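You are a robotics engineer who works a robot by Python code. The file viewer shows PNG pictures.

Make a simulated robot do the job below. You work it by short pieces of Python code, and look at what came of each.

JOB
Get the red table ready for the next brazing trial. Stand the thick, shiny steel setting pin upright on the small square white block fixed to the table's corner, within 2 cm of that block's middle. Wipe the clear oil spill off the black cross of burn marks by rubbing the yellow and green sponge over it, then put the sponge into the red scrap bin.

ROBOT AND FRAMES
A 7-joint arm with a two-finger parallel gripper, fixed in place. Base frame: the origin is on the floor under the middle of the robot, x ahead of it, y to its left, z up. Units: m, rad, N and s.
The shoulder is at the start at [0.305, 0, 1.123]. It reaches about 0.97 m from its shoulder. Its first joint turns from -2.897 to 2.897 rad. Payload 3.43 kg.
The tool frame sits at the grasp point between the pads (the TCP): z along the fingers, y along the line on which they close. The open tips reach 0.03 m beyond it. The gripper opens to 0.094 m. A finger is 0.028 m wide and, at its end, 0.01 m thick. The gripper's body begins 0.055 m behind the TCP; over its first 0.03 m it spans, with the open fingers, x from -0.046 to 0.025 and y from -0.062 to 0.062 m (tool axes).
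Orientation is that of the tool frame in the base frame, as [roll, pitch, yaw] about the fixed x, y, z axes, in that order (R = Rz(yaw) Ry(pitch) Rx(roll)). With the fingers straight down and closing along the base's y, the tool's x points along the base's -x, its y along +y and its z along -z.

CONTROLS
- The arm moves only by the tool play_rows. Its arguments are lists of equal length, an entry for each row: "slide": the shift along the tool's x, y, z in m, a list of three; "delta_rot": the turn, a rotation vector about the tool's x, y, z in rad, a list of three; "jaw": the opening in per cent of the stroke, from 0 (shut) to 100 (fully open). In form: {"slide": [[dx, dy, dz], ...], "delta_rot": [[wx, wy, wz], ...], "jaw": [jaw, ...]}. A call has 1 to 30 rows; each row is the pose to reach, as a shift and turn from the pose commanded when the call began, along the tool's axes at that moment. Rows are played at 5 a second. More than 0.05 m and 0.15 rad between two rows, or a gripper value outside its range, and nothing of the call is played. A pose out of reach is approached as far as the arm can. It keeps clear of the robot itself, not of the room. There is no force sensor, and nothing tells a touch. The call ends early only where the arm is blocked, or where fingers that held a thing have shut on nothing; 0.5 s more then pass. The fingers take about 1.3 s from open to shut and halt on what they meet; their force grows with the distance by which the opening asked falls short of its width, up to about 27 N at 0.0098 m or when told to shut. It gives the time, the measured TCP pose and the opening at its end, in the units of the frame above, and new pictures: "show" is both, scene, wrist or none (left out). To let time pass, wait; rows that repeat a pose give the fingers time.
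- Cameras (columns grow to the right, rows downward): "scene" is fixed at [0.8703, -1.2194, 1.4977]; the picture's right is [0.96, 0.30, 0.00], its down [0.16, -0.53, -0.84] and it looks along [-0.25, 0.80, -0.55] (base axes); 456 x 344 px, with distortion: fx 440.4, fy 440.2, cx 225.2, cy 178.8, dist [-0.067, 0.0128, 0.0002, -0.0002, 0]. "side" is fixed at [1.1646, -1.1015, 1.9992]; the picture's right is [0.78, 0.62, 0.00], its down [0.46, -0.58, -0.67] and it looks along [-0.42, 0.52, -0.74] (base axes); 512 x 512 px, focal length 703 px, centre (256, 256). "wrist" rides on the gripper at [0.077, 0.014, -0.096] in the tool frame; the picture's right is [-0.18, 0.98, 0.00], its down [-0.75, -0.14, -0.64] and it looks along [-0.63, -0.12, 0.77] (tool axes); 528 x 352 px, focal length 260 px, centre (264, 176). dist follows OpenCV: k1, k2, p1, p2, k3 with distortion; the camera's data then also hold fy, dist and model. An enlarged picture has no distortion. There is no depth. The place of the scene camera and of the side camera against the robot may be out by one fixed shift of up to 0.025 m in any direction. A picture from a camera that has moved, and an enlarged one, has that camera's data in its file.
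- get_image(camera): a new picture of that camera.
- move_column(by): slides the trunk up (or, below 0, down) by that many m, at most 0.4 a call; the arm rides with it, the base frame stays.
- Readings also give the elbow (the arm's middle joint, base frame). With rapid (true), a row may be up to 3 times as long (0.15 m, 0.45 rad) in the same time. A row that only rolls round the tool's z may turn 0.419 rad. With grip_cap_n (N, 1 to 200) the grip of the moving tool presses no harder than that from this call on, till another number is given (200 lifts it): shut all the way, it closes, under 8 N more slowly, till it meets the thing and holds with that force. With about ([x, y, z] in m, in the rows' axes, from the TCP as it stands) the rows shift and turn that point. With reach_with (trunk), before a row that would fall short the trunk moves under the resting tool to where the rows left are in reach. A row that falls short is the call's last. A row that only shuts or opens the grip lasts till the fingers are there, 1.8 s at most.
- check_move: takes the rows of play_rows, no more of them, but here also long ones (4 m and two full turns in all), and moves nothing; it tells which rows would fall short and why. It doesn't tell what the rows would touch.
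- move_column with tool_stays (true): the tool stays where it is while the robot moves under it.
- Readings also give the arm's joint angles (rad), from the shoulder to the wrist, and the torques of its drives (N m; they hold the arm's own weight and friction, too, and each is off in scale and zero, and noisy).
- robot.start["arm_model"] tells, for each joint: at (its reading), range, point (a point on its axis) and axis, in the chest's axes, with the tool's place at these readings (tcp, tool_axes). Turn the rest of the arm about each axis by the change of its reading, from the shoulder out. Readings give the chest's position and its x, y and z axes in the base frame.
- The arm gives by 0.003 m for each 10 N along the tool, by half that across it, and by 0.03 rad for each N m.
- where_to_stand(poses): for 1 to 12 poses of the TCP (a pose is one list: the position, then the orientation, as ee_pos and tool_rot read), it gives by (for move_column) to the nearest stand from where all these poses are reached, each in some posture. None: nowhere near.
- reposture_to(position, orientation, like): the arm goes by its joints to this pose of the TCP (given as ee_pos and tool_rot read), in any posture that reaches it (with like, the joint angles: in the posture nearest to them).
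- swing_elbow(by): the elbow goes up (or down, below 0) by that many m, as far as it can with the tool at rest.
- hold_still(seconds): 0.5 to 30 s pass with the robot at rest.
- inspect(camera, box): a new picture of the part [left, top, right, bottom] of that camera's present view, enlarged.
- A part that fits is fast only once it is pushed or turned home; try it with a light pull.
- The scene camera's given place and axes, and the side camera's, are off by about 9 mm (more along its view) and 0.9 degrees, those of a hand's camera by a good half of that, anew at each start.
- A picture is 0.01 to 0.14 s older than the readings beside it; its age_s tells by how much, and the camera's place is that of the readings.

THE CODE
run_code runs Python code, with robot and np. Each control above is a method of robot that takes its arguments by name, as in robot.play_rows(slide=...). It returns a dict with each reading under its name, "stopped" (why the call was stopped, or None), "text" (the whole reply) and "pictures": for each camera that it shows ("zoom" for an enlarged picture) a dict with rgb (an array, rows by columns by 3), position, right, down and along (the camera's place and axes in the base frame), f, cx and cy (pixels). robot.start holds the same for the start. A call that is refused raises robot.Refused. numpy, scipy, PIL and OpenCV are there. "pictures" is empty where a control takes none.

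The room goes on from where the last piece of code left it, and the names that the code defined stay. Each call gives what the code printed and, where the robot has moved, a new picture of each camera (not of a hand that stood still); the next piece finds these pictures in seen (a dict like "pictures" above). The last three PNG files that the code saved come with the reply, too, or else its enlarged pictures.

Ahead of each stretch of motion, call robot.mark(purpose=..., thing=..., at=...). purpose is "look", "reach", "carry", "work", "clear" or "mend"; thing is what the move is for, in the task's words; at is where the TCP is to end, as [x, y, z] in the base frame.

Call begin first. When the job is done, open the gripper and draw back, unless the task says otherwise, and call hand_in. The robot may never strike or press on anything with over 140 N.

Request:
begin()

```text
The code runs in /workdir/runs/start0.
time_s: 0.0
ee_pos: [0.4607, -0.5227, 1.2604]
tool_rot: [3.141, -0.002, 3.14]
gripper_width: 0.0941
joint angles: [0.56, 2.054, 1.262, 1.346, 1.134, 1.946, 1.077]
joint torques: [-1.06, 20.44, -7.42, -3.64, 0.13, 0.34, -0.03]
elbow: [0.5823, -0.2185, 1.3223]
trunk travel left (down, up): [-0.238, 0.252]
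chest position: [0.3072, -0.0011, 1.1222]
chest axes: [[1.0, -0.0004, -0.0014], [0.0004, 1.0, 0.0007], [0.0014, -0.0007, 1.0]]
at 0 s; pictures: scene, wrist, side
```

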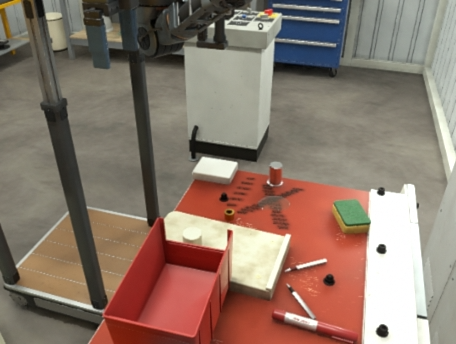

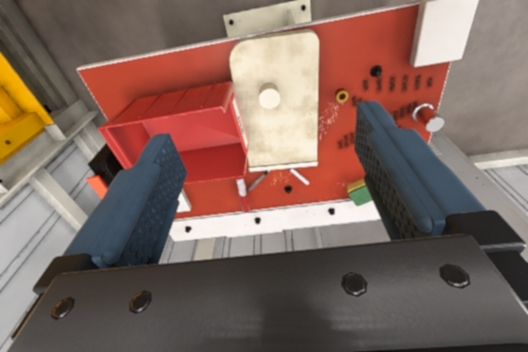

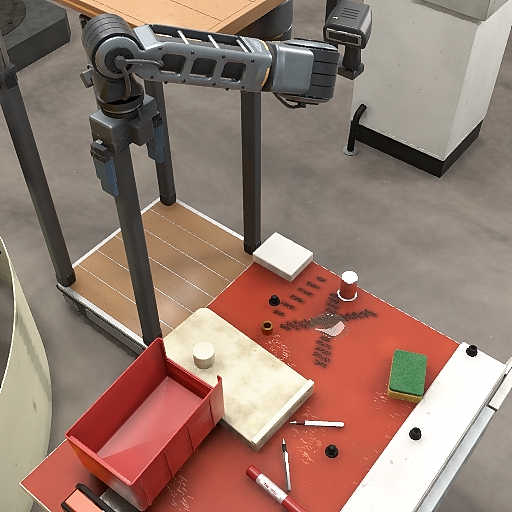

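```python
import json
from PIL import Image
print({k:v for k,v in robot.start.items() if k not in('pictures',)})
for k,p in robot.start['pictures'].items():
    print(k,{a:b for a,b in p.items() if a!='rgb'})
def save(p,name): Image.fromarray(np.asarray(p['rgb']).astype(np.uint8)).save(name)
z1=robot.inspect(camera='side',box=[240,220,400,380])['pictures']['zoom']
z2=robot.inspect(camera='scene',box=[180,140,320,245])['pictures']['zoom']
z3=robot.inspect(camera='wrist',box=[320,0,500,170])['pictures']['zoom']
for z in (z1,z2,z3): print({a:b for a,b in z.items() if a!='rgb'}, z['rgb'].shape)
```

```text
{'stopped': None, 'text': 'time_s: 0.0\nee_pos: [0.4607, -0.5227, 1.2604]\ntool_rot: [3.141, -0.002, 3.14]\ngripper_width: 0.0941\njoint angles: [0.56, 2.054, 1.262, 1.346, 1.134, 1.946, 1.077]\njoint torques: [-1.06, 20.44, -7.42, -3.64, 0.13, 0.34, -0.03]\nelbow: [0.5823, -0.2185, 1.3223]\ntrunk travel left (down, up): [-0.238, 0.252]\nchest position: [0.3072, -0.0011, 1.1222]\nchest axes: [[1.0, -0.0004, -0.0014], [0.0004, 1.0, 0.0007], [0.0014, -0.0007, 1.0]]', 'time_s': 0.0, 'ee_pos': [0.4607, -0.5227, 1.2604], 'tool_rot': [3.141, -0.002, 3.14], 'gripper_width': 0.0941, 'joint angles': [0.56, 2.054, 1.262, 1.346, 1.134, 1.946, 1.077], 'joint torques': [-1.06, 20.44, -7.42, -3.64, 0.13, 0.34, -0.03], 'elbow': [0.5823, -0.2185, 1.3223], 'trunk travel left (down, up)': [-0.238, 0.252], 'chest position': [0.3072, -0.0011, 1.1222], 'chest axes': [[1.0, -0.0004, -0.0014], [0.0004, 1.0, 0.0007], [0.0014, -0.0007, 1.0]], 'arm_model': {'at': [0.55938, 2.05513, 1.26257, 1.34495, 1.13429, 1.94552, 1.07722], 'range': [[-2.86234, 2.86234], [-1.46608, 2.16421], [-2.56563, 2.56563], [0.03491, 2.56563], [-2.86234, 2.86234], [-2.00713, 2.00713], [-3.00197, 3.00197]], 'point': [[-0.0017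, 0.0009, 0.1013], [-0.0015, 0.0008, 0.0013], [0.089, -0.0559, 0.0577], [0.2759, -0.2168, 0.1998], [0.2594, -0.3219, 0.2571], [0.152, -0.5208, 0.346], [0.1521, -0.5209, 0.276]], 'axis': [[0.0014, -0.0007, -1.0], [-0.5307, -0.8476, -0.0001], [0.7495, -0.4693, 0.467], [0.2162, -0.4932, -0.8426], [-0.442, -0.819, 0.3659], [0.8803, -0.4744, 0.0017], [0.0015, -0.0008, -1.0]], 'slides': [False, False, False, False, False, False, False], 'tcp': [0.1523, -0.521, 0.141], 'tool_axes': [[-1.0, 0.0007, -0.0015], [0.0007, 1.0, -0.0008], [0.0015, -0.0008, -1.0]]}}
scene {'position': array([ 0.8703, -1.2194,  1.4977]), 'right': array([0.9554, 0.2952, 0.    ]), 'down': array([ 0.1623, -0.5253, -0.8353]), 'along': array([-0.2466,  0.7981, -0.5498]), 'f': 440.4, 'cx': 225.2, 'cy': 178.8, 'fy': 440.2, 'dist': array([-0.067 ,  0.0128,  0.0002, -0.0002,  0.    ]), 'model': 'radial', 'age_s': 0.025}
wrist {'position': array([ 0.384 , -0.5083,  1.3572]), 'right': array([1.865e-01, 9.825e-01, 7.000e-04]), 'down': array([ 0.7546, -0.1437,  0.6403]), 'along': array([ 0.6292, -0.1189, -0.7682]), 'f': 259.9, 'cx': 264.0, 'cy': 176.0, 'age_s': 0.055}
side {'position': array([ 1.1646, -1.1015,  1.9992]), 'right': array([0.7812, 0.6243, 0.    ]), 'down': array([ 0.4628, -0.5791, -0.6712]), 'along': array([-0.4191,  0.5244, -0.7412]), 'f': 703.4, 'cx': 256.0, 'cy': 256.0, 'age_s': 0.042}
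{'position': array([ 1.1646, -1.1015,  1.9992]), 'right': array([0.7812, 0.6243, 0.    ]), 'down': array([ 0.4628, -0.5791, -0.6712]), 'along': array([-0.4191,  0.5244, -0.7412]), 'f': 2250.7, 'cx': 51.2, 'cy': 115.2, 'age_s': 0.042} (512, 512, 3)
{'position': array([ 0.8703, -1.2194,  1.4977]), 'right': array([0.9554, 0.2952, 0.    ]), 'down': array([ 0.1623, -0.5253, -0.8353]), 'along': array([-0.2466,  0.7981, -0.5498]), 'f': 1428.8, 'cx': 146.9, 'cy': 128.6, 'age_s': 0.025} (347, 456, 3)
{'position': array([ 0.384 , -0.5083,  1.3572]), 'right': array([1.865e-01, 9.825e-01, 7.000e-04]), 'down': array([ 0.7546, -0.1437,  0.6403]), 'along': array([ 0.6292, -0.1189, -0.7682]), 'f': 538.2, 'cx': -18.6, 'cy': 364.4, 'age_s': 0.055} (352, 528, 3)
at 0 s; pictures: 002_zoom.png, 003_zoom.png, 004_zoom.png
```

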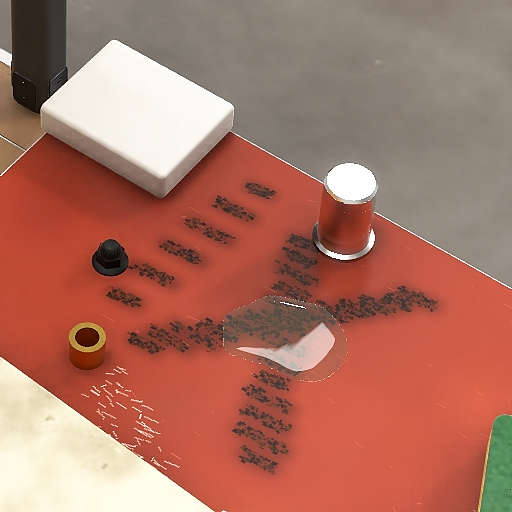

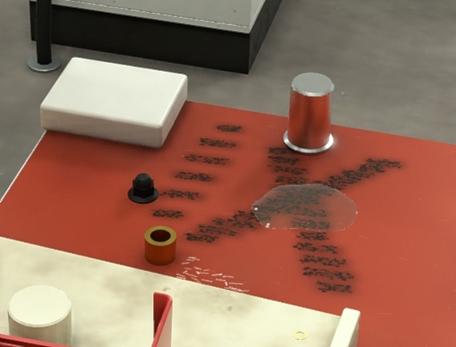

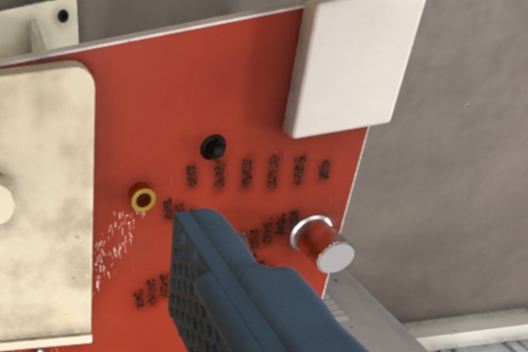

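```python
def ray(p,u,v):
    import cv2
    if p.get('dist') is not None:
        K=np.array([[p['f'],0,p['cx']],[0,p.get('fy',p['f']),p['cy']],[0,0,1]])
        x,y=cv2.undistortPoints(np.array([[[u,v]]],float),K,np.array(p['dist']))[0,0]
    else:
        x=(u-p['cx'])/p['f'];y=(v-p['cy'])/p.get('fy',p['f'])
    d=x*np.array(p['right'])+y*np.array(p['down'])+np.array(p['along'])
    return np.array(p['position']),d/np.linalg.norm(d)
def tri(*obs):
    A=np.zeros((3,3));b=np.zeros(3);rs=[ray(*o) for o in obs]
    for o,d in rs:
        M=np.eye(3)-np.outer(d,d);A+=M;b+=M@o
    X=np.linalg.solve(A,b)
    return X.round(4),[round(float(np.linalg.norm(np.cross(X-o,d))),4) for o,d in rs]
def onz(p,u,v,z):
    o,d=ray(p,u,v);return (o+d*(z-o[2])/d[2]).round(4)
def proj(p,X):
    q=np.array(X)-p['position'];w=q@p['along']
    return np.array([p['cx']+p['f']*(q@p['right'])/w,p['cy']+p.get('fy',p['f'])*(q@p['down'])/w])
pts={'pin top':[(350.5,182),(312,83),(336,257)],'brass top':[(87,337),(160.5,235),(143,199)],'bolt top':[(110,245),(142.5,178),(216,151)],
'blk c':[(161,178),(163,123),(293,136)],'blk d':[(234,108),(187,73),(392,120)]}
for k,v in pts.items():
    o=[(z,)+u for z,u in zip((z1,z2,z3),v)]
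    print(k,tri(*o),tri(*o[:2]),tri(o[0],o[2]),tri(o[1],o[2]))
z4=robot.inspect(camera='side',box=[350,320,490,460])['pictures']['zoom']
z5=robot.inspect(camera='scene',box=[300,175,420,265])['pictures']['zoom']
z6=robot.inspect(camera='side',box=[20,290,250,512])['pictures']['zoom']
```

```text
pin top (array([ 0.7084, -0.2132,  0.8714]), [0.0126, 0.0081, 0.0061]) (array([ 0.7138, -0.2334,  0.8853]), [0.009, 0.009]) (array([ 0.713 , -0.2091,  0.8614]), [0.008, 0.008]) (array([ 0.7036, -0.2123,  0.8788]), [0.0017, 0.0017])
brass top (array([ 0.6314, -0.3941,  0.8264]), [0.0133, 0.009, 0.0069]) (array([ 0.6408, -0.4185,  0.8495]), [0.0088, 0.0088]) (array([ 0.6356, -0.3917,  0.813 ]), [0.008, 0.008]) (array([ 0.6273, -0.3907,  0.8343]), [0.0026, 0.0026])
bolt top (array([ 0.5959, -0.3251,  0.8263]), [0.0128, 0.0086, 0.0067]) (array([ 0.605 , -0.3481,  0.846 ]), [0.0087, 0.0087]) (array([ 0.5995, -0.3211,  0.813 ]), [0.0078, 0.0078]) (array([ 0.592 , -0.3229,  0.8343]), [0.0028, 0.0028])
blk c (array([ 0.592 , -0.2612,  0.8373]), [0.0148, 0.0085, 0.0076]) (array([ 0.6049, -0.2928,  0.8631]), [0.0085, 0.0085]) (array([ 0.5945, -0.2561,  0.8228]), [0.0096, 0.0096]) (array([ 0.5884, -0.2576,  0.8447]), [0.0014, 0.0014])
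blk d (array([ 0.592 , -0.1786,  0.8396]), [0.0158, 0.0092, 0.0089]) (array([ 0.6025, -0.2076,  0.8596]), [0.0103, 0.0103]) (array([ 0.5956, -0.1716,  0.8255]), [0.0108, 0.0108]) (array([ 0.5875, -0.1766,  0.8483]), [0.0032, 0.0032])
at 0 s; pictures: 005_zoom.png, 006_zoom.png, 007_zoom.png
```

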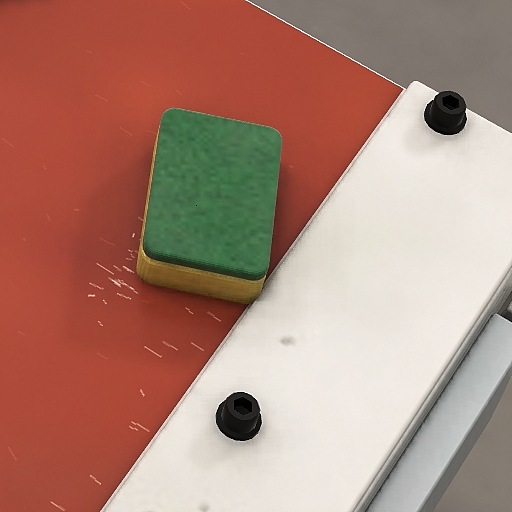

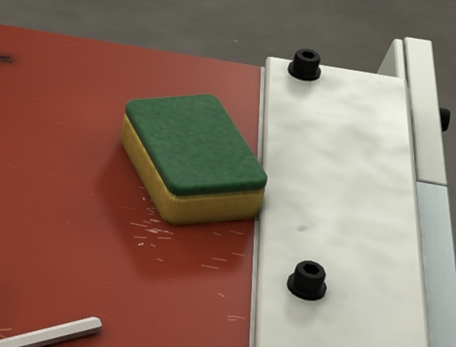

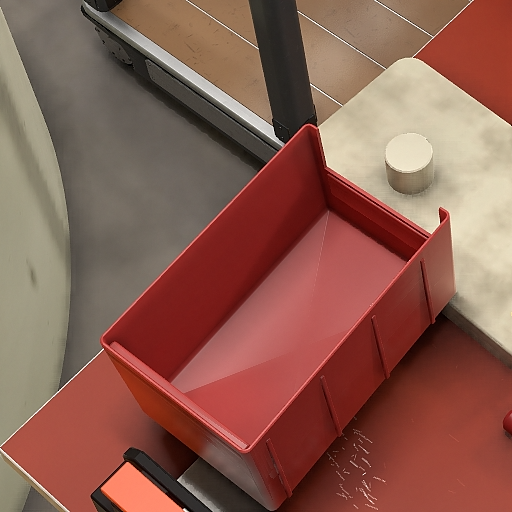

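```python
z7=robot.inspect(camera='wrist',box=[230,120,410,240])['pictures']['zoom']
z8=robot.inspect(camera='wrist',box=[70,50,310,240])['pictures']['zoom']
z9=robot.inspect(camera='scene',box=[85,195,305,344])['pictures']['zoom']
```

```text
at 0 s; pictures: 008_zoom.png, 009_zoom.png, 010_zoom.png
```

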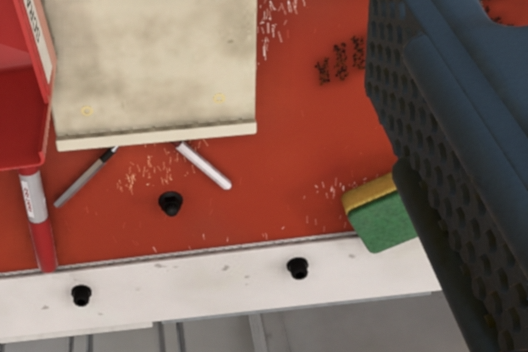

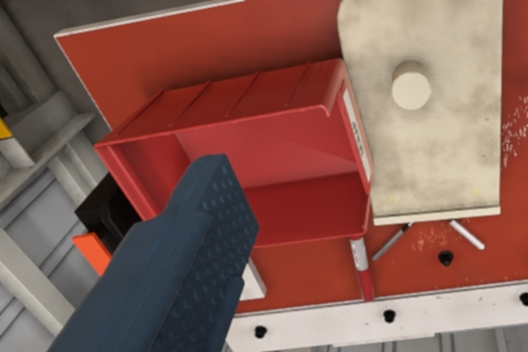

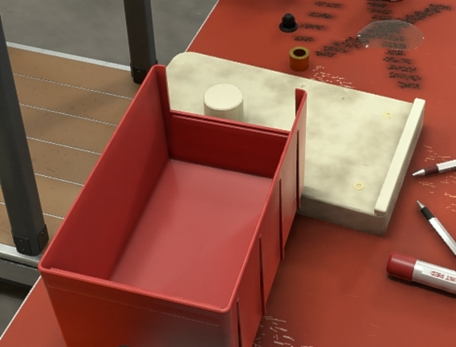

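```python
z10=robot.inspect(camera='side',box=[295,262,381,348])['pictures']['zoom']
z11=robot.inspect(camera='scene',box=[236,156,312,214])['pictures']['zoom']
z12=robot.inspect(camera='scene',box=[260,230,420,344])['pictures']['zoom']
z13=robot.inspect(camera='side',box=[230,372,370,512])['pictures']['zoom']
```

```text
at 0 s; pictures: 012_zoom.png, 013_zoom.png, 014_zoom.png
```

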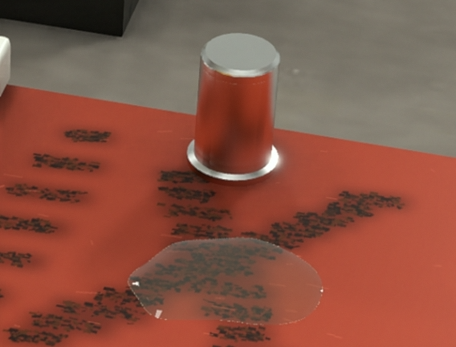

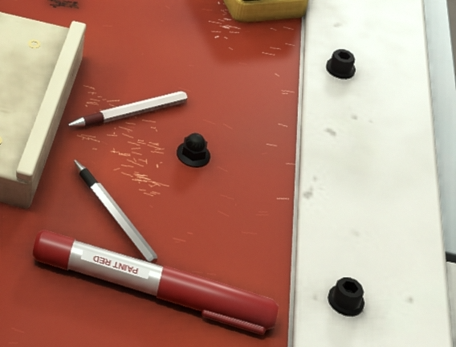

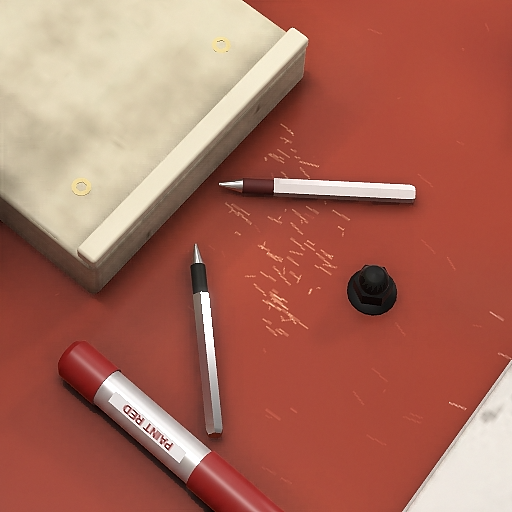

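```python
from scipy.optimize import least_squares
from scipy.spatial.transform import Rotation as Rot
for z in (z1,z4,z6,z10,z13): z['cam']='side'
for z in (z2,z5,z9,z11,z12): z['cam']='scene'
for z in (z3,z7,z8): z['cam']='wrist'
OBS={
'pintop':[(z1,350.5,182),(z11,239.5,52),(z3,336.5,257.5)],
'brass':[(z1,87,337),(z2,160.5,235),(z3,143,199)],
'bolt1':[(z1,110.5,247),(z2,142.5,181),(z3,216,150)],
'blkC':[(z1,161,177),(z2,163,123),(z3,294,136)],
'blkD':[(z1,233,108),(z2,186,73),(z3,391,120)],
'blkA':[(z1,113,41),(z2,73,58)],
'blkB':[(z1,42,111),(z2,42,104),(z3,316,3)],
'ring1':[(z13,221,45),(z9,388.5,116),(z7,220,98.5)],
'ring2':[(z13,81,186.5),(z9,359,186.5),(z7,87.5,111.5)],
'pen1end':[(z13,415,192),(z12,186,96),(z7,229,186)],
'pen2end':[(z13,214,432),(z12,152,259),(z7,57,205)],
'rb1':[(z4,450,102),(z5,307,55)],
'rb2':[(z4,241,405),(z5,309.5,269),(z7,298.5,273)],
'rb3':[(z12,348,286),(z7,81,300)],
'knob':[(z6,409,151),(z9,223,97),(z8,411,91)],
'bin1':[(z6,104,340),(z9,40,267),(z8,96,146)],
'bin2':[(z6,311,126),(z9,160,66),(z8,326,108)],
'bin3':[(z6,447,211),(z9,304,91),(z8,364,236)],
'bin4':[(z6,246,452),(z9,229,313)],
'sp1':[(z4,140,256),(z5,169,192),(z7,346,214)],
'sp2':[(z4,268,278),(z5,270,185),(z7,369,255)],
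'sp3':[(z4,284,128),(z5,214,93)],
'sp4':[(z4,162,105),(z5,123,99)],
}
CAMS=['scene','side','wrist']
def corr(p,x):
    i=CAMS.index(p['cam']);t=x[6*i:6*i+3];r=x[6*i+3:6*i+6]
    M=np.stack([p['right'],p['down'],p['along']],1)
    q=dict(p);q['position']=np.array(p['position'])+M@t+(x[18:21] if i<2 else 0)
    M=M@Rot.from_rotvec(r).as_matrix()
    q['right'],q['down'],q['along']=M.T
    return q
SAMEZ=[['blkA','blkB','blkC','blkD'],['rb1','rb2','rb3'],['ring1','ring2'],['bin1','bin2','bin3','bin4'],['sp1','sp2','sp3','sp4']]
def BA(verbose=True):
    global CX,PT
    names=list(OBS)
    x0=np.concatenate([np.zeros(21)]+[tri(*OBS[n])[0] for n in names])
    sig=np.array([.005,.005,.008,.009,.009,.009]*2+[.003,.003,.004,.005,.005,.005]+[.012]*3)
    def res(x):
        r=list(x[:21]/sig)
        P={n:x[21+3*i:24+3*i] for i,n in enumerate(names)}
        cache={}
        for n in names:
            for p,u,v in OBS[n]:
                if id(p) not in cache: cache[id(p)]=corr(p,x)
                r+=list((proj(cache[id(p)],P[n])-[u,v])/1.5)
        for g in SAMEZ:
            zs=np.array([P[n][2] for n in g]);r+=list((zs-zs.mean())/.001)
        return np.array(r)
    s=least_squares(res,x0,loss='soft_l1',x_scale=.01)
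    CX=s.x[:21];PT={n:s.x[21+3*i:24+3*i] for i,n in enumerate(names)}
    sd=np.sqrt(np.diag(np.linalg.inv(s.jac.T@s.jac)))
    if verbose:
        print(CX.round(4),s.cost)
        for i,n in enumerate(names): print(n,PT[n].round(4),sd[21+3*i:24+3*i].round(4),[np.round(np.linalg.norm(proj(corr(p,CX),PT[n])-[u,v]),1).item() for p,u,v in OBS[n]])
BA()
C=lambda p:corr(p,CX)
print('pin base',tri((C(z1),344.5,238),(C(z11),233.5,157),(C(z3),312,234)))
print('marks',tri((C(z1),260,189),(C(z2),230,128),(C(z3),324,169)),tri((C(z1),124,297),(C(z2),168,214),(C(z3),192,176)))
Image.fromarray(z10['rgb']).save('a.png')
```

```text
[-0.0018 -0.0013  0.0011 -0.0116  0.0079  0.0023  0.0019  0.0015 -0.0003
  0.0082  0.0015  0.009  -0.0003 -0.     -0.     -0.0004 -0.0004 -0.0139
  0.0009  0.0047  0.    ] 36.17207807695392
pintop [ 0.7114 -0.2023  0.8608] [0.0058 0.0062 0.0087] [0.5, 0.4, 0.5]
brass [ 0.6334 -0.3886  0.8213] [0.005  0.0047 0.0088] [0.2, 0.4, 0.3]
bolt1 [ 0.5976 -0.3168  0.8155] [0.0049 0.0053 0.0093] [2.0, 1.0, 1.1]
blkC [ 0.5927 -0.2506  0.8264] [0.0051 0.0059 0.0094] [1.5, 3.5, 0.2]
blkD [ 0.5928 -0.1659  0.8262] [0.0053 0.0068 0.0095] [1.8, 1.1, 0.8]
blkA [ 0.4863 -0.1669  0.8259] [0.0051 0.007  0.0095] [0.6, 1.2]
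blkB [ 0.4871 -0.2518  0.8259] [0.0048 0.0059 0.0095] [1.8, 1.8, 1.8]
ring1 [ 0.7604 -0.4797  0.8322] [0.0058 0.0043 0.0082] [0.9, 1.3, 1.5]
ring2 [ 0.754  -0.5907  0.8325] [0.0057 0.0042 0.0081] [0.7, 0.4, 1.2]
pen1end [ 0.8826 -0.4765  0.8072] [0.0068 0.0046 0.0086] [0.7, 1.2, 0.1]
pen2end [ 0.8774 -0.6443  0.809 ] [0.0068 0.0046 0.0083] [0.4, 0.6, 0.2]
rb1 [ 0.9973 -0.1805  0.8253] [0.0082 0.007  0.0085] [0.6, 1.1]
rb2 [ 0.9987 -0.4146  0.8257] [0.0079 0.0051 0.0085] [0.1, 0.7, 1.3]
rb3 [ 1.0022 -0.6429  0.8258] [0.008  0.005  0.0084] [0.8, 1.2]
knob [ 0.5931 -0.5397  0.8668] [0.0046 0.0041 0.008 ] [0.5, 0.7, 0.3]
bin1 [ 0.566  -0.8468  0.9491] [0.0054 0.0059 0.0068] [2.6, 1.3, 5.5]
bin2 [ 0.5586 -0.6119  0.9539] [0.0043 0.0041 0.0068] [1.9, 2.1, 0.3]
bin3 [ 0.7006 -0.6087  0.9571] [0.0053 0.0041 0.0073] [1.4, 0.8, 5.9]
bin4 [ 0.7144 -0.8451  0.953 ] [0.0056 0.0054 0.0069] [1.3, 2.3]
sp1 [ 0.9139 -0.3729  0.8315] [0.0071 0.0051 0.0085] [3.3, 2.1, 1.6]
sp2 [ 0.9742 -0.3461  0.8318] [0.0078 0.0054 0.0085] [1.7, 1.6, 1.7]
sp3 [ 0.935  -0.2567  0.8317] [0.0075 0.0061 0.0086] [0.3, 0.4]
sp4 [ 0.8753 -0.2843  0.8322] [0.007  0.0057 0.0086] [0.8, 1.4]
pin base (array([ 0.713 , -0.2019,  0.8038]), [0.0003, 0.0013, 0.0015])
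marks (array([ 0.6419, -0.2014,  0.8016]), [0.0016, 0.0009, 0.0009]) (array([ 0.6247, -0.3357,  0.8023]), [0.001, 0.0012, 0.0009])
at 0 s; pictures: a.png
```

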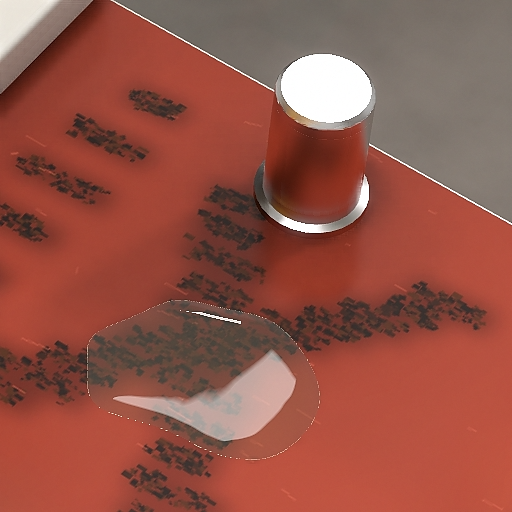

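```python
S0={k:dict(v,cam=k) for k,v in robot.start['pictures'].items()}
print('posts',tri((C(S0['side']),251,249),(C(S0['scene']),153,222)),tri((C(S0['side']),152,348),(C(S0['scene']),100,304)),tri((C(S0['side']),66,282),(C(S0['scene']),11,281)))
oil_px=[(88,345),(88,395),(105,410),(170,430),(225,455),(275,460),(310,438),(320,390),(300,345),(270,318),(235,306),(180,299),(130,318)]
OIL=np.array([onz(C(z10),u,v,0.802) for u,v in oil_px]);print(OIL, OIL.min(0),OIL.max(0))
def RY(yaw): return Rot.from_euler('xyz',[np.pi,0,np.pi+yaw])
CMD={'p':np.array(robot.start['ee_pos']),'R':Rot.from_euler('xyz',robot.start['tool_rot']),'j':100.}
def rows_of(P,Rs,J):
    Ri=CMD['R'].inv()
    return dict(slide=[Ri.apply(np.array(p)-CMD['p']).tolist() for p in P],delta_rot=[(Ri*r).as_rotvec().tolist() for r in Rs],jaw=[float(j) for j in J])
def plan(wps,R=None,j=None,v=0.04,w=0.12,blend=0.04,n=None,rspan=(0,1),jspan=(0,1)):
    # rounded polyline from the commanded pose through wps, eased at both ends
    W=[CMD['p']]+[np.array(x,float) for x in wps]
    pts=[W[0]]
    for a,b,c in zip(W[:-2],W[1:-1],W[2:]):
        la,lc=np.linalg.norm(b-a),np.linalg.norm(c-b)
        p0=b+(a-b)*min(blend/la,.5);p2=b+(c-b)*min(blend/lc,.5)
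        for t in np.linspace(0,1,12): pts.append((1-t)**2*p0+2*t*(1-t)*b+t*t*p2)
    pts.append(W[-1]);pts=np.array(pts)
    s=np.r_[0,np.cumsum(np.linalg.norm(np.diff(pts,axis=0),axis=1))]
    R=CMD['R'] if R is None else R;j=CMD['j'] if j is None else j
    rv=(CMD['R'].inv()*R).as_rotvec()
    if n is None: n=int(np.ceil(max(s[-1]/v,np.linalg.norm(rv)/w/(rspan[1]-rspan[0]),1.5)*1.33))
    tt=np.linspace(0,1,401);vel=np.minimum(1,np.minimum(tt,1-tt)/.25);u=np.cumsum(vel);u=(u-u[0])/(u[-1]-u[0])
    U=np.interp(np.arange(1,n+1)/n,tt,u)
    P=[np.array([np.interp(x*s[-1],s,pts[:,k]) for k in range(3)]) for x in U]
    f=lambda x,sp:float(np.clip((x-sp[0])/(sp[1]-sp[0]),0,1))
    Rs=[CMD['R']*Rot.from_rotvec(rv*f(x,rspan)) for x in U]
    J=[CMD['j']+(j-CMD['j'])*f(x,jspan) for x in U]
    return P,Rs,J
LOG=[]
def play(pl,show='none',**kw):
    P,Rs,J=pl
    if show!='none': kw['show']=show
    r=robot.play_rows(**rows_of(P,Rs,J),**kw)
    CMD.update(p=np.array(P[-1]),R=Rs[-1],j=J[-1]);LOG.append(r)
    print(r['text']);print('stopped',r['stopped'],'cmd',CMD['p'].round(4),'err',(np.array(r['ee_pos'])-CMD['p']).round(4))
    return r
def chk(pl): print(len(pl[0]),robot.check_move(**rows_of(*pl))['text'])
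pl=plan([[0.69,-0.215,1.02],[0.708,-0.203,0.94]],R=RY(0),j=80,blend=.08)
chk(pl)
poses=[[0.712,-0.202,0.845,np.pi,0,np.pi],[0.54,-0.209,0.87,np.pi,0,np.pi],[0.925,-0.315,0.835]+list(RY(-1.16).as_euler('xyz')),[0.925,-0.315,0.835]+list(RY(1.98).as_euler('xyz')),[0.635,-0.73,0.88]+list(RY(-1.57).as_euler('xyz'))]
for p in poses: print(robot.where_to_stand(poses=[p])['text'])
```

```text
posts (array([0.0648, 0.2614, 0.1358]), [0.0001, 0.0001]) (array([ 0.1068, -0.2955,  0.1819]), [0.0045, 0.0045]) (array([-0.378 , -0.241 ,  0.0966]), [0.0001, 0.0001])
[[ 0.6873 -0.3097  0.802 ]
 [ 0.7001 -0.3279  0.802 ]
 [ 0.7086 -0.3296  0.802 ]
 [ 0.7317 -0.3226  0.802 ]
 [ 0.753  -0.3197  0.802 ]
 [ 0.768  -0.3107  0.802 ]
 [ 0.7724 -0.2952  0.802 ]
 [ 0.7637 -0.2754  0.802 ]
 [ 0.7471 -0.263   0.802 ]
 [ 0.7318 -0.2594  0.802 ]
 [ 0.7189 -0.2626  0.802 ]
 [ 0.7014 -0.2722  0.802 ]
 [ 0.6921 -0.2904  0.802 ]] [ 0.6873 -0.3296  0.802 ] [ 0.7724 -0.2594  0.802 ]
18 every row is in reach
by: 0.0
by: 0.0
by: 0.0
by: 0.0
by: None
at 0 s; pictures: scene, wrist, side
```

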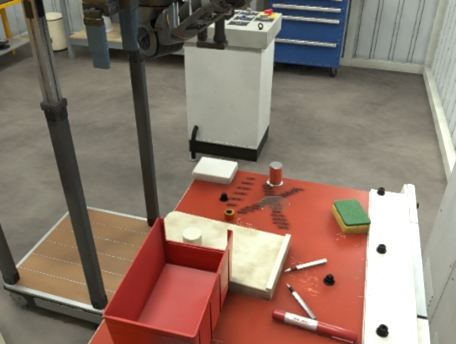

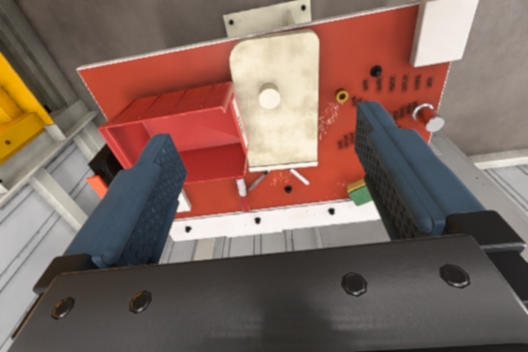

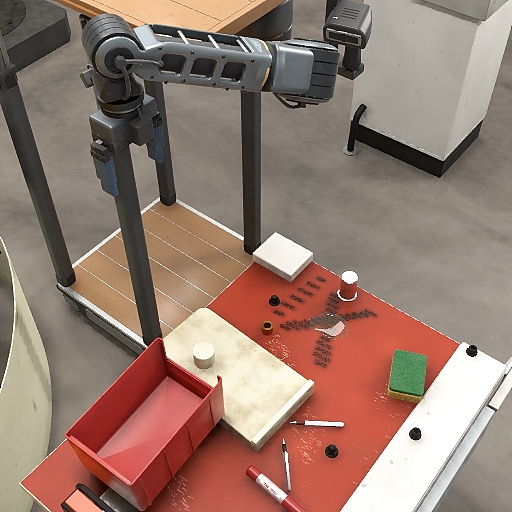

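```python
robot.mark(purpose='reach',thing='steel setting pin',at=[0.712,-0.202,0.845])
r=play(pl,show='wrist')
w1=dict(r['pictures']['wrist'],cam='wrist')
def insp(cam,box): return dict(robot.inspect(camera=cam,box=[int(b) for b in box])['pictures']['zoom'],cam=cam)
for n in ('pintop','sp1','sp2','sp3','sp4','rb1','rb2'): print(n,proj(C(w1),PT[n]))
w1a=insp('wrist',[200,100,380,220]); w1b=insp('wrist',[0,0,300,200]); w1c=insp('wrist',[130,170,340,310])
```

```text
time_s: 4.7
ee_pos: [0.7076, -0.2021, 0.9417]
tool_rot: [-3.135, -0.002, 3.141]
gripper_width: 0.0759
joint angles: [-0.494, 1.592, 1.517, 2.094, 1.524, 1.604, 1.541]
joint torques: [-1.31, 17.77, -9.25, -0.24, 0.02, 0.29, 0.03]
elbow: [0.6775, 0.1573, 1.1323]
joints allow a turn about the tool's z of: [1.396, -4.538]
trunk travel left (down, up): [-0.238, 0.252]
chest position: [0.3075, -0.0004, 1.1205]
chest axes: [[1.0, 0.0, -0.0016], [0.0, 1.0, -0.0002], [0.0016, 0.0002, 1.0]]
stopped None cmd [ 0.708 -0.203  0.94 ] err [-0.0004  0.0009  0.0017]
pintop [266.91791004 105.7397247 ]
sp1 [169.93291794 252.22391529]
sp2 [202.56553203 273.6270485 ]
sp3 [255.45980135 253.48241252]
sp4 [224.24733155 228.52365571]
rb1 [313.16444663 268.78847878]
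rb2 [167.92064226 281.33160854]
at 5 s; pictures: scene, wrist, side, 023_zoom.png, 024_zoom.png, 025_zoom.png
```

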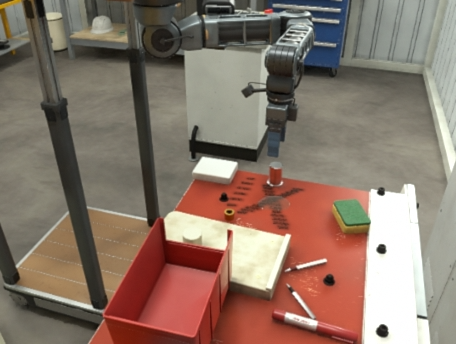

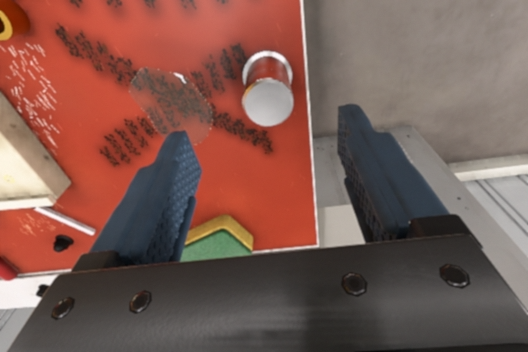

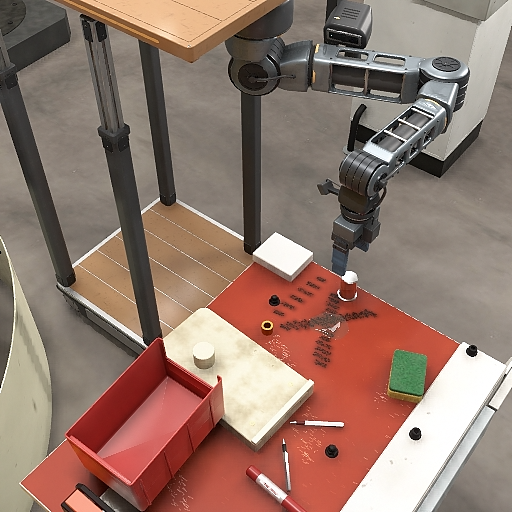

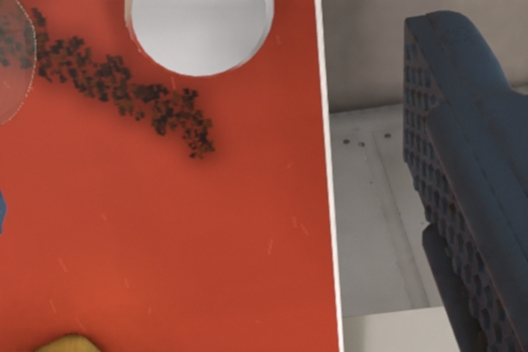

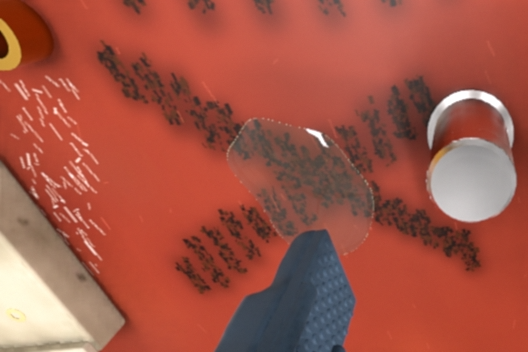

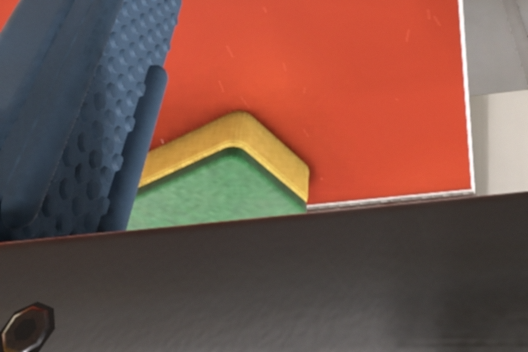

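```python
w1d=insp('wrist',[200,42,335,132])
OBS['pintop'].append((w1,268,102.3))
OBS['ring1'].append((w1b,16.5,315))
OBS['pen1end'].append((w1,94,232))
OBS['pinbase']=[(z10,312,192),(z11,233.5,157),(z3,312,234),(w1b,471,131)]
OBS['xend1']=[(z10,483,322),(z11,402,206),(w1a,205,154)]
BA()
```

```text
[-0.0008 -0.0013  0.0015 -0.0086  0.0053 -0.0002  0.001   0.0008  0.002
  0.0086 -0.0002  0.0052 -0.0005  0.0002  0.0001  0.0004  0.0066 -0.015
 -0.0016  0.0122 -0.0017] 41.768566010970424
pintop [ 0.7071 -0.2001  0.8663] [0.0036 0.0033 0.0043] [0.2, 0.2, 1.3, 0.7]
brass [ 0.6306 -0.3861  0.8273] [0.0037 0.0036 0.0043] [0.0, 0.4, 0.5]
bolt1 [ 0.5949 -0.3149  0.8218] [0.0037 0.0037 0.0045] [2.0, 0.8, 1.4]
blkC [ 0.5897 -0.2495  0.8329] [0.0037 0.0036 0.0046] [1.2, 3.7, 0.5]
blkD [ 0.5896 -0.1654  0.8326] [0.0037 0.0037 0.0046] [1.8, 1.4, 0.5]
blkA [ 0.4839 -0.1667  0.8324] [0.0039 0.004  0.0047] [0.5, 0.9]
blkB [ 0.4852 -0.2513  0.8324] [0.0037 0.0037 0.0047] [1.7, 2.1, 2.2]
ring1 [ 0.7569 -0.4757  0.8376] [0.0037 0.0038 0.0037] [0.7, 1.2, 1.4, 0.2]
ring2 [ 0.7509 -0.5859  0.8377] [0.0039 0.0038 0.0039] [0.7, 0.4, 1.3]
pen1end [ 0.8781 -0.4718  0.8125] [0.0038 0.0039 0.0041] [0.5, 1.1, 0.2, 0.5]
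pen2end [ 0.8736 -0.6383  0.8137] [0.004  0.004  0.0043] [0.6, 0.8, 0.3]
rb1 [ 0.9909 -0.1768  0.8305] [0.0039 0.0044 0.0045] [0.4, 0.6]
rb2 [ 0.9932 -0.4097  0.8307] [0.0038 0.004  0.0044] [0.2, 0.9, 1.5]
rb3 [ 0.9973 -0.6364  0.8307] [0.0042 0.0042 0.0044] [0.7, 1.1]
knob [ 0.5912 -0.5362  0.8721] [0.0038 0.0037 0.0042] [0.5, 0.7, 0.3]
bin1 [ 0.5649 -0.8404  0.9519] [0.0049 0.0041 0.0047] [2.0, 1.4, 4.6]
bin2 [ 0.5571 -0.6079  0.9581] [0.0039 0.0036 0.0041] [2.0, 2.1, 0.5]
bin3 [ 0.6981 -0.6044  0.9616] [0.004  0.0038 0.0045] [1.5, 0.6, 5.4]
bin4 [ 0.7125 -0.8388  0.9569] [0.0044 0.0041 0.0042] [1.4, 2.6]
sp1 [ 0.9088 -0.3688  0.837 ] [0.0038 0.0039 0.0043] [3.5, 2.2, 1.3]
sp2 [ 0.9686 -0.342   0.8373] [0.0038 0.004  0.0043] [1.8, 1.6, 1.8]
sp3 [ 0.9293 -0.2532  0.8372] [0.0038 0.004  0.0044] [0.3, 0.4]
sp4 [ 0.8702 -0.281   0.8377] [0.0037 0.0039 0.0044] [0.8, 1.6]
pinbase [ 0.7078 -0.1997  0.8088] [0.0036 0.0033 0.0044] [0.1, 0.6, 2.5, 1.7]
xend1 [ 0.7887 -0.2111  0.807 ] [0.0037 0.0033 0.0043] [0.9, 2.9, 1.6]
at 5 s; pictures: 027_zoom.png
```

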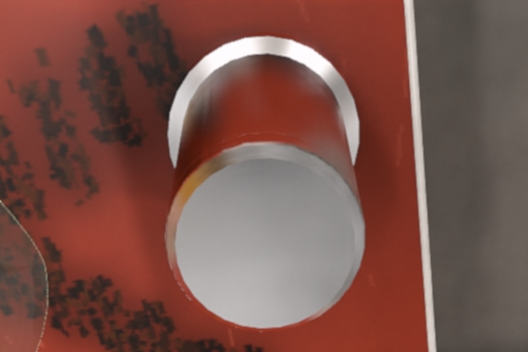

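```python
Rm=Rot.from_euler('xyz',r['tool_rot'])
for sy in(-1,1): print(proj(C(w1),np.array(r['ee_pos'])+Rm.apply([0,sy*r['gripper_width']/2,.03])))
P,Rs,J=plan([[0.7075,-0.2005,0.847]],v=0.025)
P.append(P[-1]);Rs.append(Rs[-1]);J.append(0)
r=play((P,Rs,J))
```

```text
[199.30953505 147.87975811]
[332.32278306 128.31108978]
time_s: 7.4
ee_pos: [0.7069, -0.1984, 0.8487]
tool_rot: [-3.137, 0.0, 3.141]
gripper_width: 0.0366
joint angles: [-0.501, 1.482, 1.689, 2.084, 1.709, 1.508, 1.55]
joint torques: [-0.23, 18.75, -9.39, 1.45, -0.14, 0.33, 0.01]
elbow: [0.6734, 0.1555, 1.0821]
joints allow a turn about the tool's z of: [1.396, -4.712]
trunk travel left (down, up): [-0.238, 0.252]
chest position: [0.3076, -0.0004, 1.1204]
chest axes: [[1.0, 0.0, -0.0017], [0.0, 1.0, -0.0002], [0.0017, 0.0002, 1.0]]
stopped None cmd [ 0.7075 -0.2005  0.847 ] err [-0.0006  0.0021  0.0017]
at 7 s; pictures: scene, wrist, side
```

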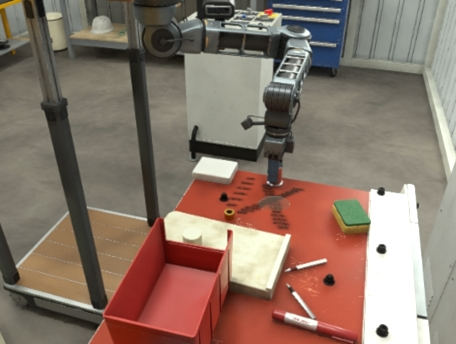

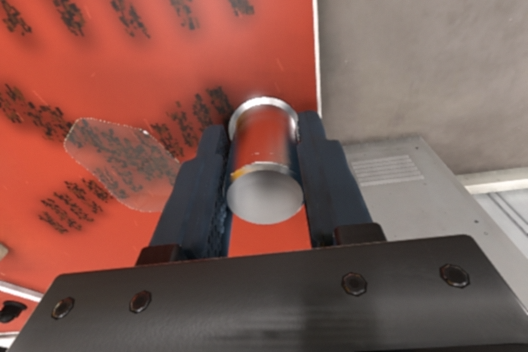

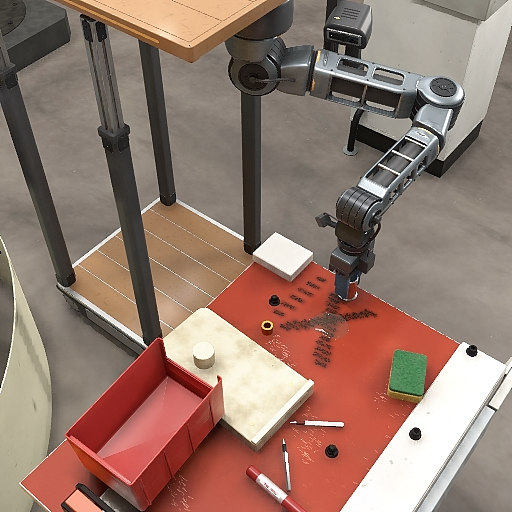

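```python
w2=dict(seen['wrist'],cam='wrist'); rg=r
w2a=insp('wrist',[160,85,370,235]); w2b=insp('wrist',[0,70,240,240]); s2=insp('scene',[236,140,312,200])
pl=plan([[0.7075,-0.2005,0.915],[0.5375,-0.209,0.915],[0.5375,-0.209,0.887]],v=0.03,blend=.04)
chk(pl)
robot.mark(purpose='carry',thing='steel setting pin',at=[0.5375,-0.209,0.873])
r=play(pl)
```

```text
11 every row is in reach
time_s: 10.0
ee_pos: [0.5371, -0.2089, 0.8887]
tool_rot: [-3.137, 0.0, 3.141]
gripper_width: 0.0357
joint angles: [-0.382, 1.511, 1.648, 2.513, 1.67, 1.573, 1.011]
joint torques: [-0.86, 15.79, -7.82, 1.37, 0.22, 0.31, 0.04]
elbow: [0.6935, 0.1126, 1.0986]
joints allow a turn about the tool's z of: [1.92, -4.014]
trunk travel left (down, up): [-0.238, 0.252]
chest position: [0.306, -0.0005, 1.1231]
chest axes: [[1.0, 0.0, -0.0016], [0.0, 1.0, 0.0], [0.0016, 0.0, 1.0]]
stopped None cmd [ 0.5375 -0.209   0.887 ] err [-0.0004  0.0001  0.0017]
at 10 s; pictures: scene, wrist, side, 030_zoom.png, 031_zoom.png, 032_zoom.png
```

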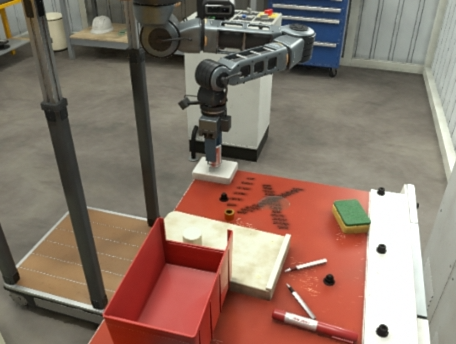

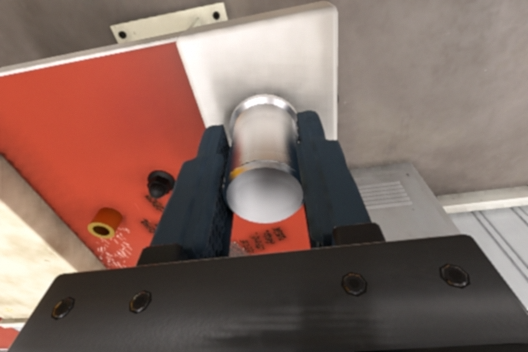

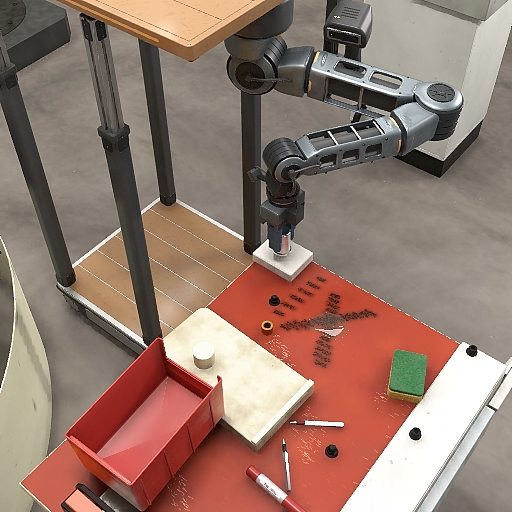

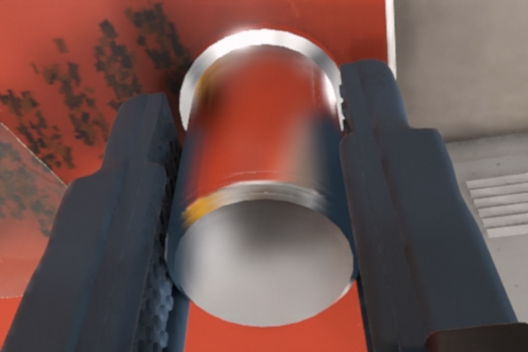

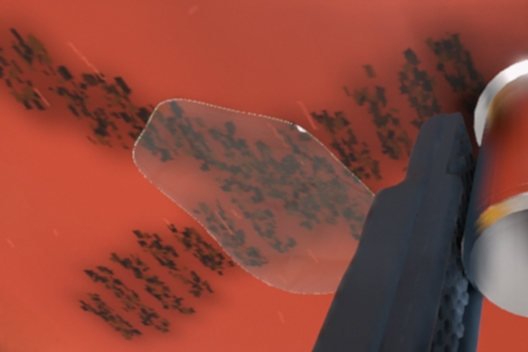

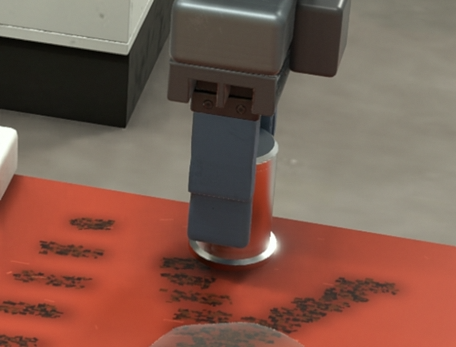

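```python
w3=dict(seen['wrist'],cam='wrist')
OBS['pintop'].append((w2a,263.5,262))
OBS['brass'].append((w3,101,230.5))
OBS['blkB'].append((w3,180,42)); OBS['blkA'].append((w3,335,7))
BA()
for n in 'ABCD': print(n,proj(C(w3),PT['blk'+n]))
print(np.mean([PT['blk'+n] for n in 'ABCD'],0))
print('marks',tri((C(z1),260,189),(C(z2),230,128),(C(z3),324,169),(C(w2),240,2)),tri((C(z1),124,297),(C(z2),168,214),(C(z3),192,176),(C(w3),149,226)))
s3=insp('scene',[180,130,256,190]); d3=insp('side',[240,210,326,296])
```

```text
[-0.0005 -0.0019  0.0023 -0.01    0.009   0.0009  0.0001  0.0009  0.0028
  0.0071  0.0029  0.0076 -0.0005  0.0004  0.0002  0.0017  0.008  -0.0127
 -0.0057  0.014  -0.0022] 45.290812012145324
pintop [ 0.708  -0.1987  0.8657] [0.0036 0.0031 0.0037] [0.3, 0.4, 1.0, 1.5, 0.6]
brass [ 0.631  -0.3846  0.827 ] [0.0037 0.0034 0.0037] [0.1, 0.4, 0.7, 0.1]
bolt1 [ 0.5954 -0.3131  0.821 ] [0.0037 0.0036 0.0042] [1.9, 0.7, 1.6]
blkC [ 0.5904 -0.2473  0.8313] [0.0037 0.0035 0.0041] [1.5, 3.9, 0.3]
blkD [ 0.5904 -0.1629  0.831 ] [0.0036 0.0035 0.0041] [2.1, 1.5, 0.9]
blkA [ 0.4848 -0.1643  0.8307] [0.0035 0.0032 0.0042] [0.6, 0.6, 0.3]
blkB [ 0.4862 -0.2478  0.8303] [0.0035 0.0033 0.0041] [1.8, 2.3, 3.1, 2.2]
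ring1 [ 0.7565 -0.4746  0.8374] [0.0037 0.0035 0.0037] [0.5, 1.2, 1.3, 0.3]
ring2 [ 0.7503 -0.5845  0.8376] [0.0039 0.0035 0.0038] [0.6, 0.4, 1.1]
pen1end [ 0.8776 -0.4709  0.8123] [0.0038 0.0036 0.0039] [0.4, 1.1, 0.2, 0.7]
pen2end [ 0.8726 -0.6371  0.8138] [0.004  0.0037 0.0042] [0.7, 0.8, 0.4]
rb1 [ 0.9914 -0.177   0.8304] [0.0038 0.004  0.0043] [0.4, 0.7]
rb2 [ 0.9928 -0.4092  0.8306] [0.0038 0.0037 0.0042] [0.3, 1.0, 1.1]
rb3 [ 0.9962 -0.6354  0.8306] [0.0042 0.0039 0.0042] [0.7, 1.0]
knob [ 0.5912 -0.5347  0.8722] [0.0038 0.0035 0.0041] [0.7, 0.7, 0.3]
bin1 [ 0.5639 -0.8381  0.9523] [0.0048 0.0038 0.0046] [2.1, 1.5, 4.5]
bin2 [ 0.5568 -0.6066  0.9586] [0.0039 0.0034 0.004 ] [1.3, 2.1, 0.5]
bin3 [ 0.6976 -0.6032  0.962 ] [0.004  0.0037 0.0044] [1.6, 0.5, 5.3]
bin4 [ 0.711  -0.8368  0.9573] [0.0043 0.0039 0.0042] [1.4, 2.7]
sp1 [ 0.9087 -0.3682  0.8369] [0.0038 0.0037 0.004 ] [3.7, 2.1, 1.6]
sp2 [ 0.9685 -0.3416  0.8372] [0.0038 0.0037 0.0041] [1.5, 1.6, 1.4]
sp3 [ 0.9296 -0.253   0.8371] [0.0037 0.0038 0.0041] [0.3, 0.4]
sp4 [ 0.8705 -0.2806  0.8376] [0.0037 0.0037 0.0042] [0.8, 1.6]
pinbase [ 0.7087 -0.1989  0.8084] [0.0036 0.0033 0.004 ] [0.4, 0.7, 2.6, 3.3]
xend1 [ 0.7893 -0.2105  0.8065] [0.0036 0.0032 0.004 ] [1.0, 2.4, 0.7]
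A [335.23277426   7.19183707]
B [177.9361043   41.36397547]
C [228.35617519 184.46741966]
D [336.90836538 170.12841037]
[ 0.53795949 -0.20556182  0.83082105]
marks (array([ 0.6405, -0.1989,  0.8079]), [0.0018, 0.0009, 0.0018, 0.0033]) (array([ 0.6258, -0.3378,  0.8191]), [0.0008, 0.0062, 0.008, 0.0103])
at 10 s; pictures: 036_zoom.png, 037_zoom.png
```

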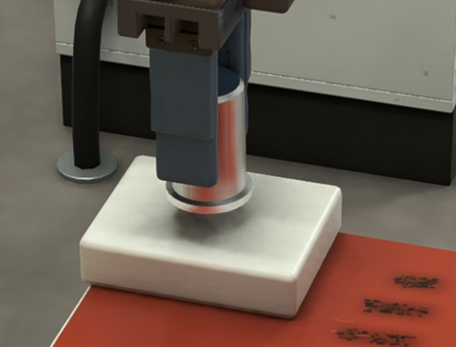

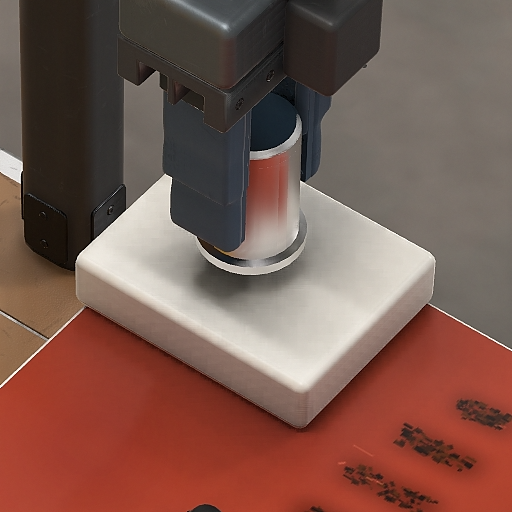

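```python
robot.mark(purpose='carry',thing='steel setting pin',at=[0.5375,-0.2065,0.872])
r=play(plan([[0.5375,-0.2065,0.8715]],n=4))
s4=insp('scene',[180,130,256,190]); w4a=insp('wrist',[160,85,370,235])
```

```text
time_s: 10.9
ee_pos: [0.5373, -0.2073, 0.8748]
tool_rot: [-3.134, -0.002, 3.141]
gripper_width: 0.0357
joint angles: [-0.393, 1.494, 1.686, 2.513, 1.71, 1.562, 1.019]
joint torques: [-0.48, 14.88, -5.02, 1.69, 0.01, 0.61, 0.11]
elbow: [0.6931, 0.1166, 1.0888]
joints allow a turn about the tool's z of: [1.92, -4.014]
trunk travel left (down, up): [-0.238, 0.252]
chest position: [0.3059, -0.0004, 1.1232]
chest axes: [[1.0, 0.0, -0.0015], [0.0, 1.0, -0.0001], [0.0015, 0.0001, 1.0]]
stopped None cmd [ 0.5375 -0.2065  0.8715] err [-0.0002 -0.0008  0.0033]
at 11 s; pictures: scene, wrist, side, 039_zoom.png, 040_zoom.png
```

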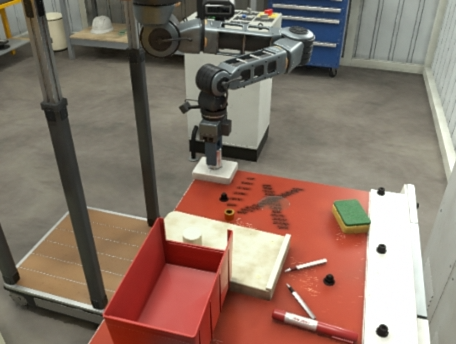

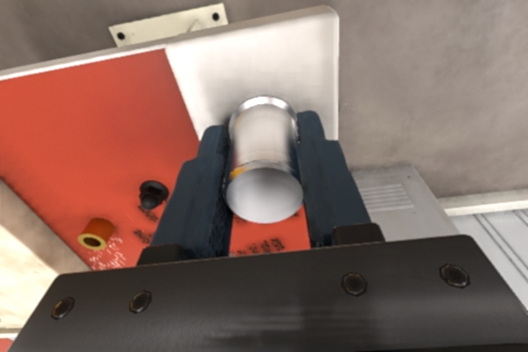

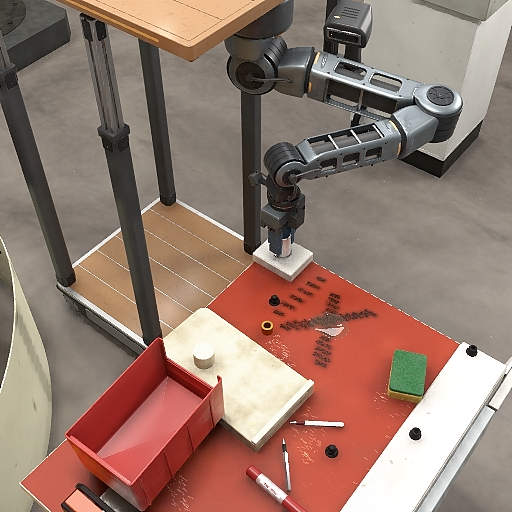

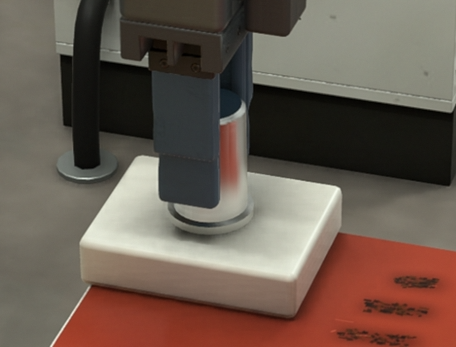

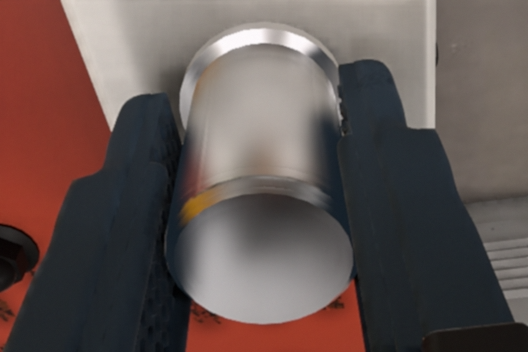

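```python
SP=np.mean([PT['sp%d'%i] for i in (1,2,3,4)],0)
d=(PT['sp4']-PT['sp1'])+(PT['sp3']-PT['sp2']);PSI=np.arctan2(d[1],d[0]);print(SP,np.degrees(PSI))
robot.mark(purpose='clear',thing='steel setting pin',at=[0.55,-0.2065,0.945])
P,Rs,J=plan([[0.5375,-0.2065,0.92],[0.55,-0.2065,0.945]],v=.03)
r=play(([CMD['p']]+P,[CMD['R']]+Rs,[75]*(len(P)+1)))
pl=plan([[0.60,-0.215,0.975],[SP[0]-.02,SP[1],0.975],[SP[0],SP[1],0.91]],R=RY(PSI),j=100,w=.135,blend=.06,rspan=(0,.95))
chk(pl)
```

```text
[ 0.91934766 -0.31084519  0.83719537] 113.6115047880508
time_s: 13.2
ee_pos: [0.5498, -0.2063, 0.9456]
tool_rot: [-3.138, 0.004, 3.14]
gripper_width: 0.0706
joint angles: [-0.407, 1.6, 1.485, 2.494, 1.491, 1.599, 1.052]
joint torques: [-0.46, 16.35, -7.27, -1.09, 0.21, 0.24, -0.05]
elbow: [0.6866, 0.1243, 1.1412]
joints allow a turn about the tool's z of: [1.92, -4.014]
trunk travel left (down, up): [-0.238, 0.252]
chest position: [0.3059, -0.0004, 1.123]
chest axes: [[1.0, 0.0, -0.0015], [0.0, 1.0, -0.0001], [0.0015, 0.0001, 1.0]]
stopped None cmd [ 0.55   -0.2065  0.945 ] err [-0.0002  0.0002  0.0006]
21 every row is in reach
at 13 s; pictures: scene, wrist, side
```

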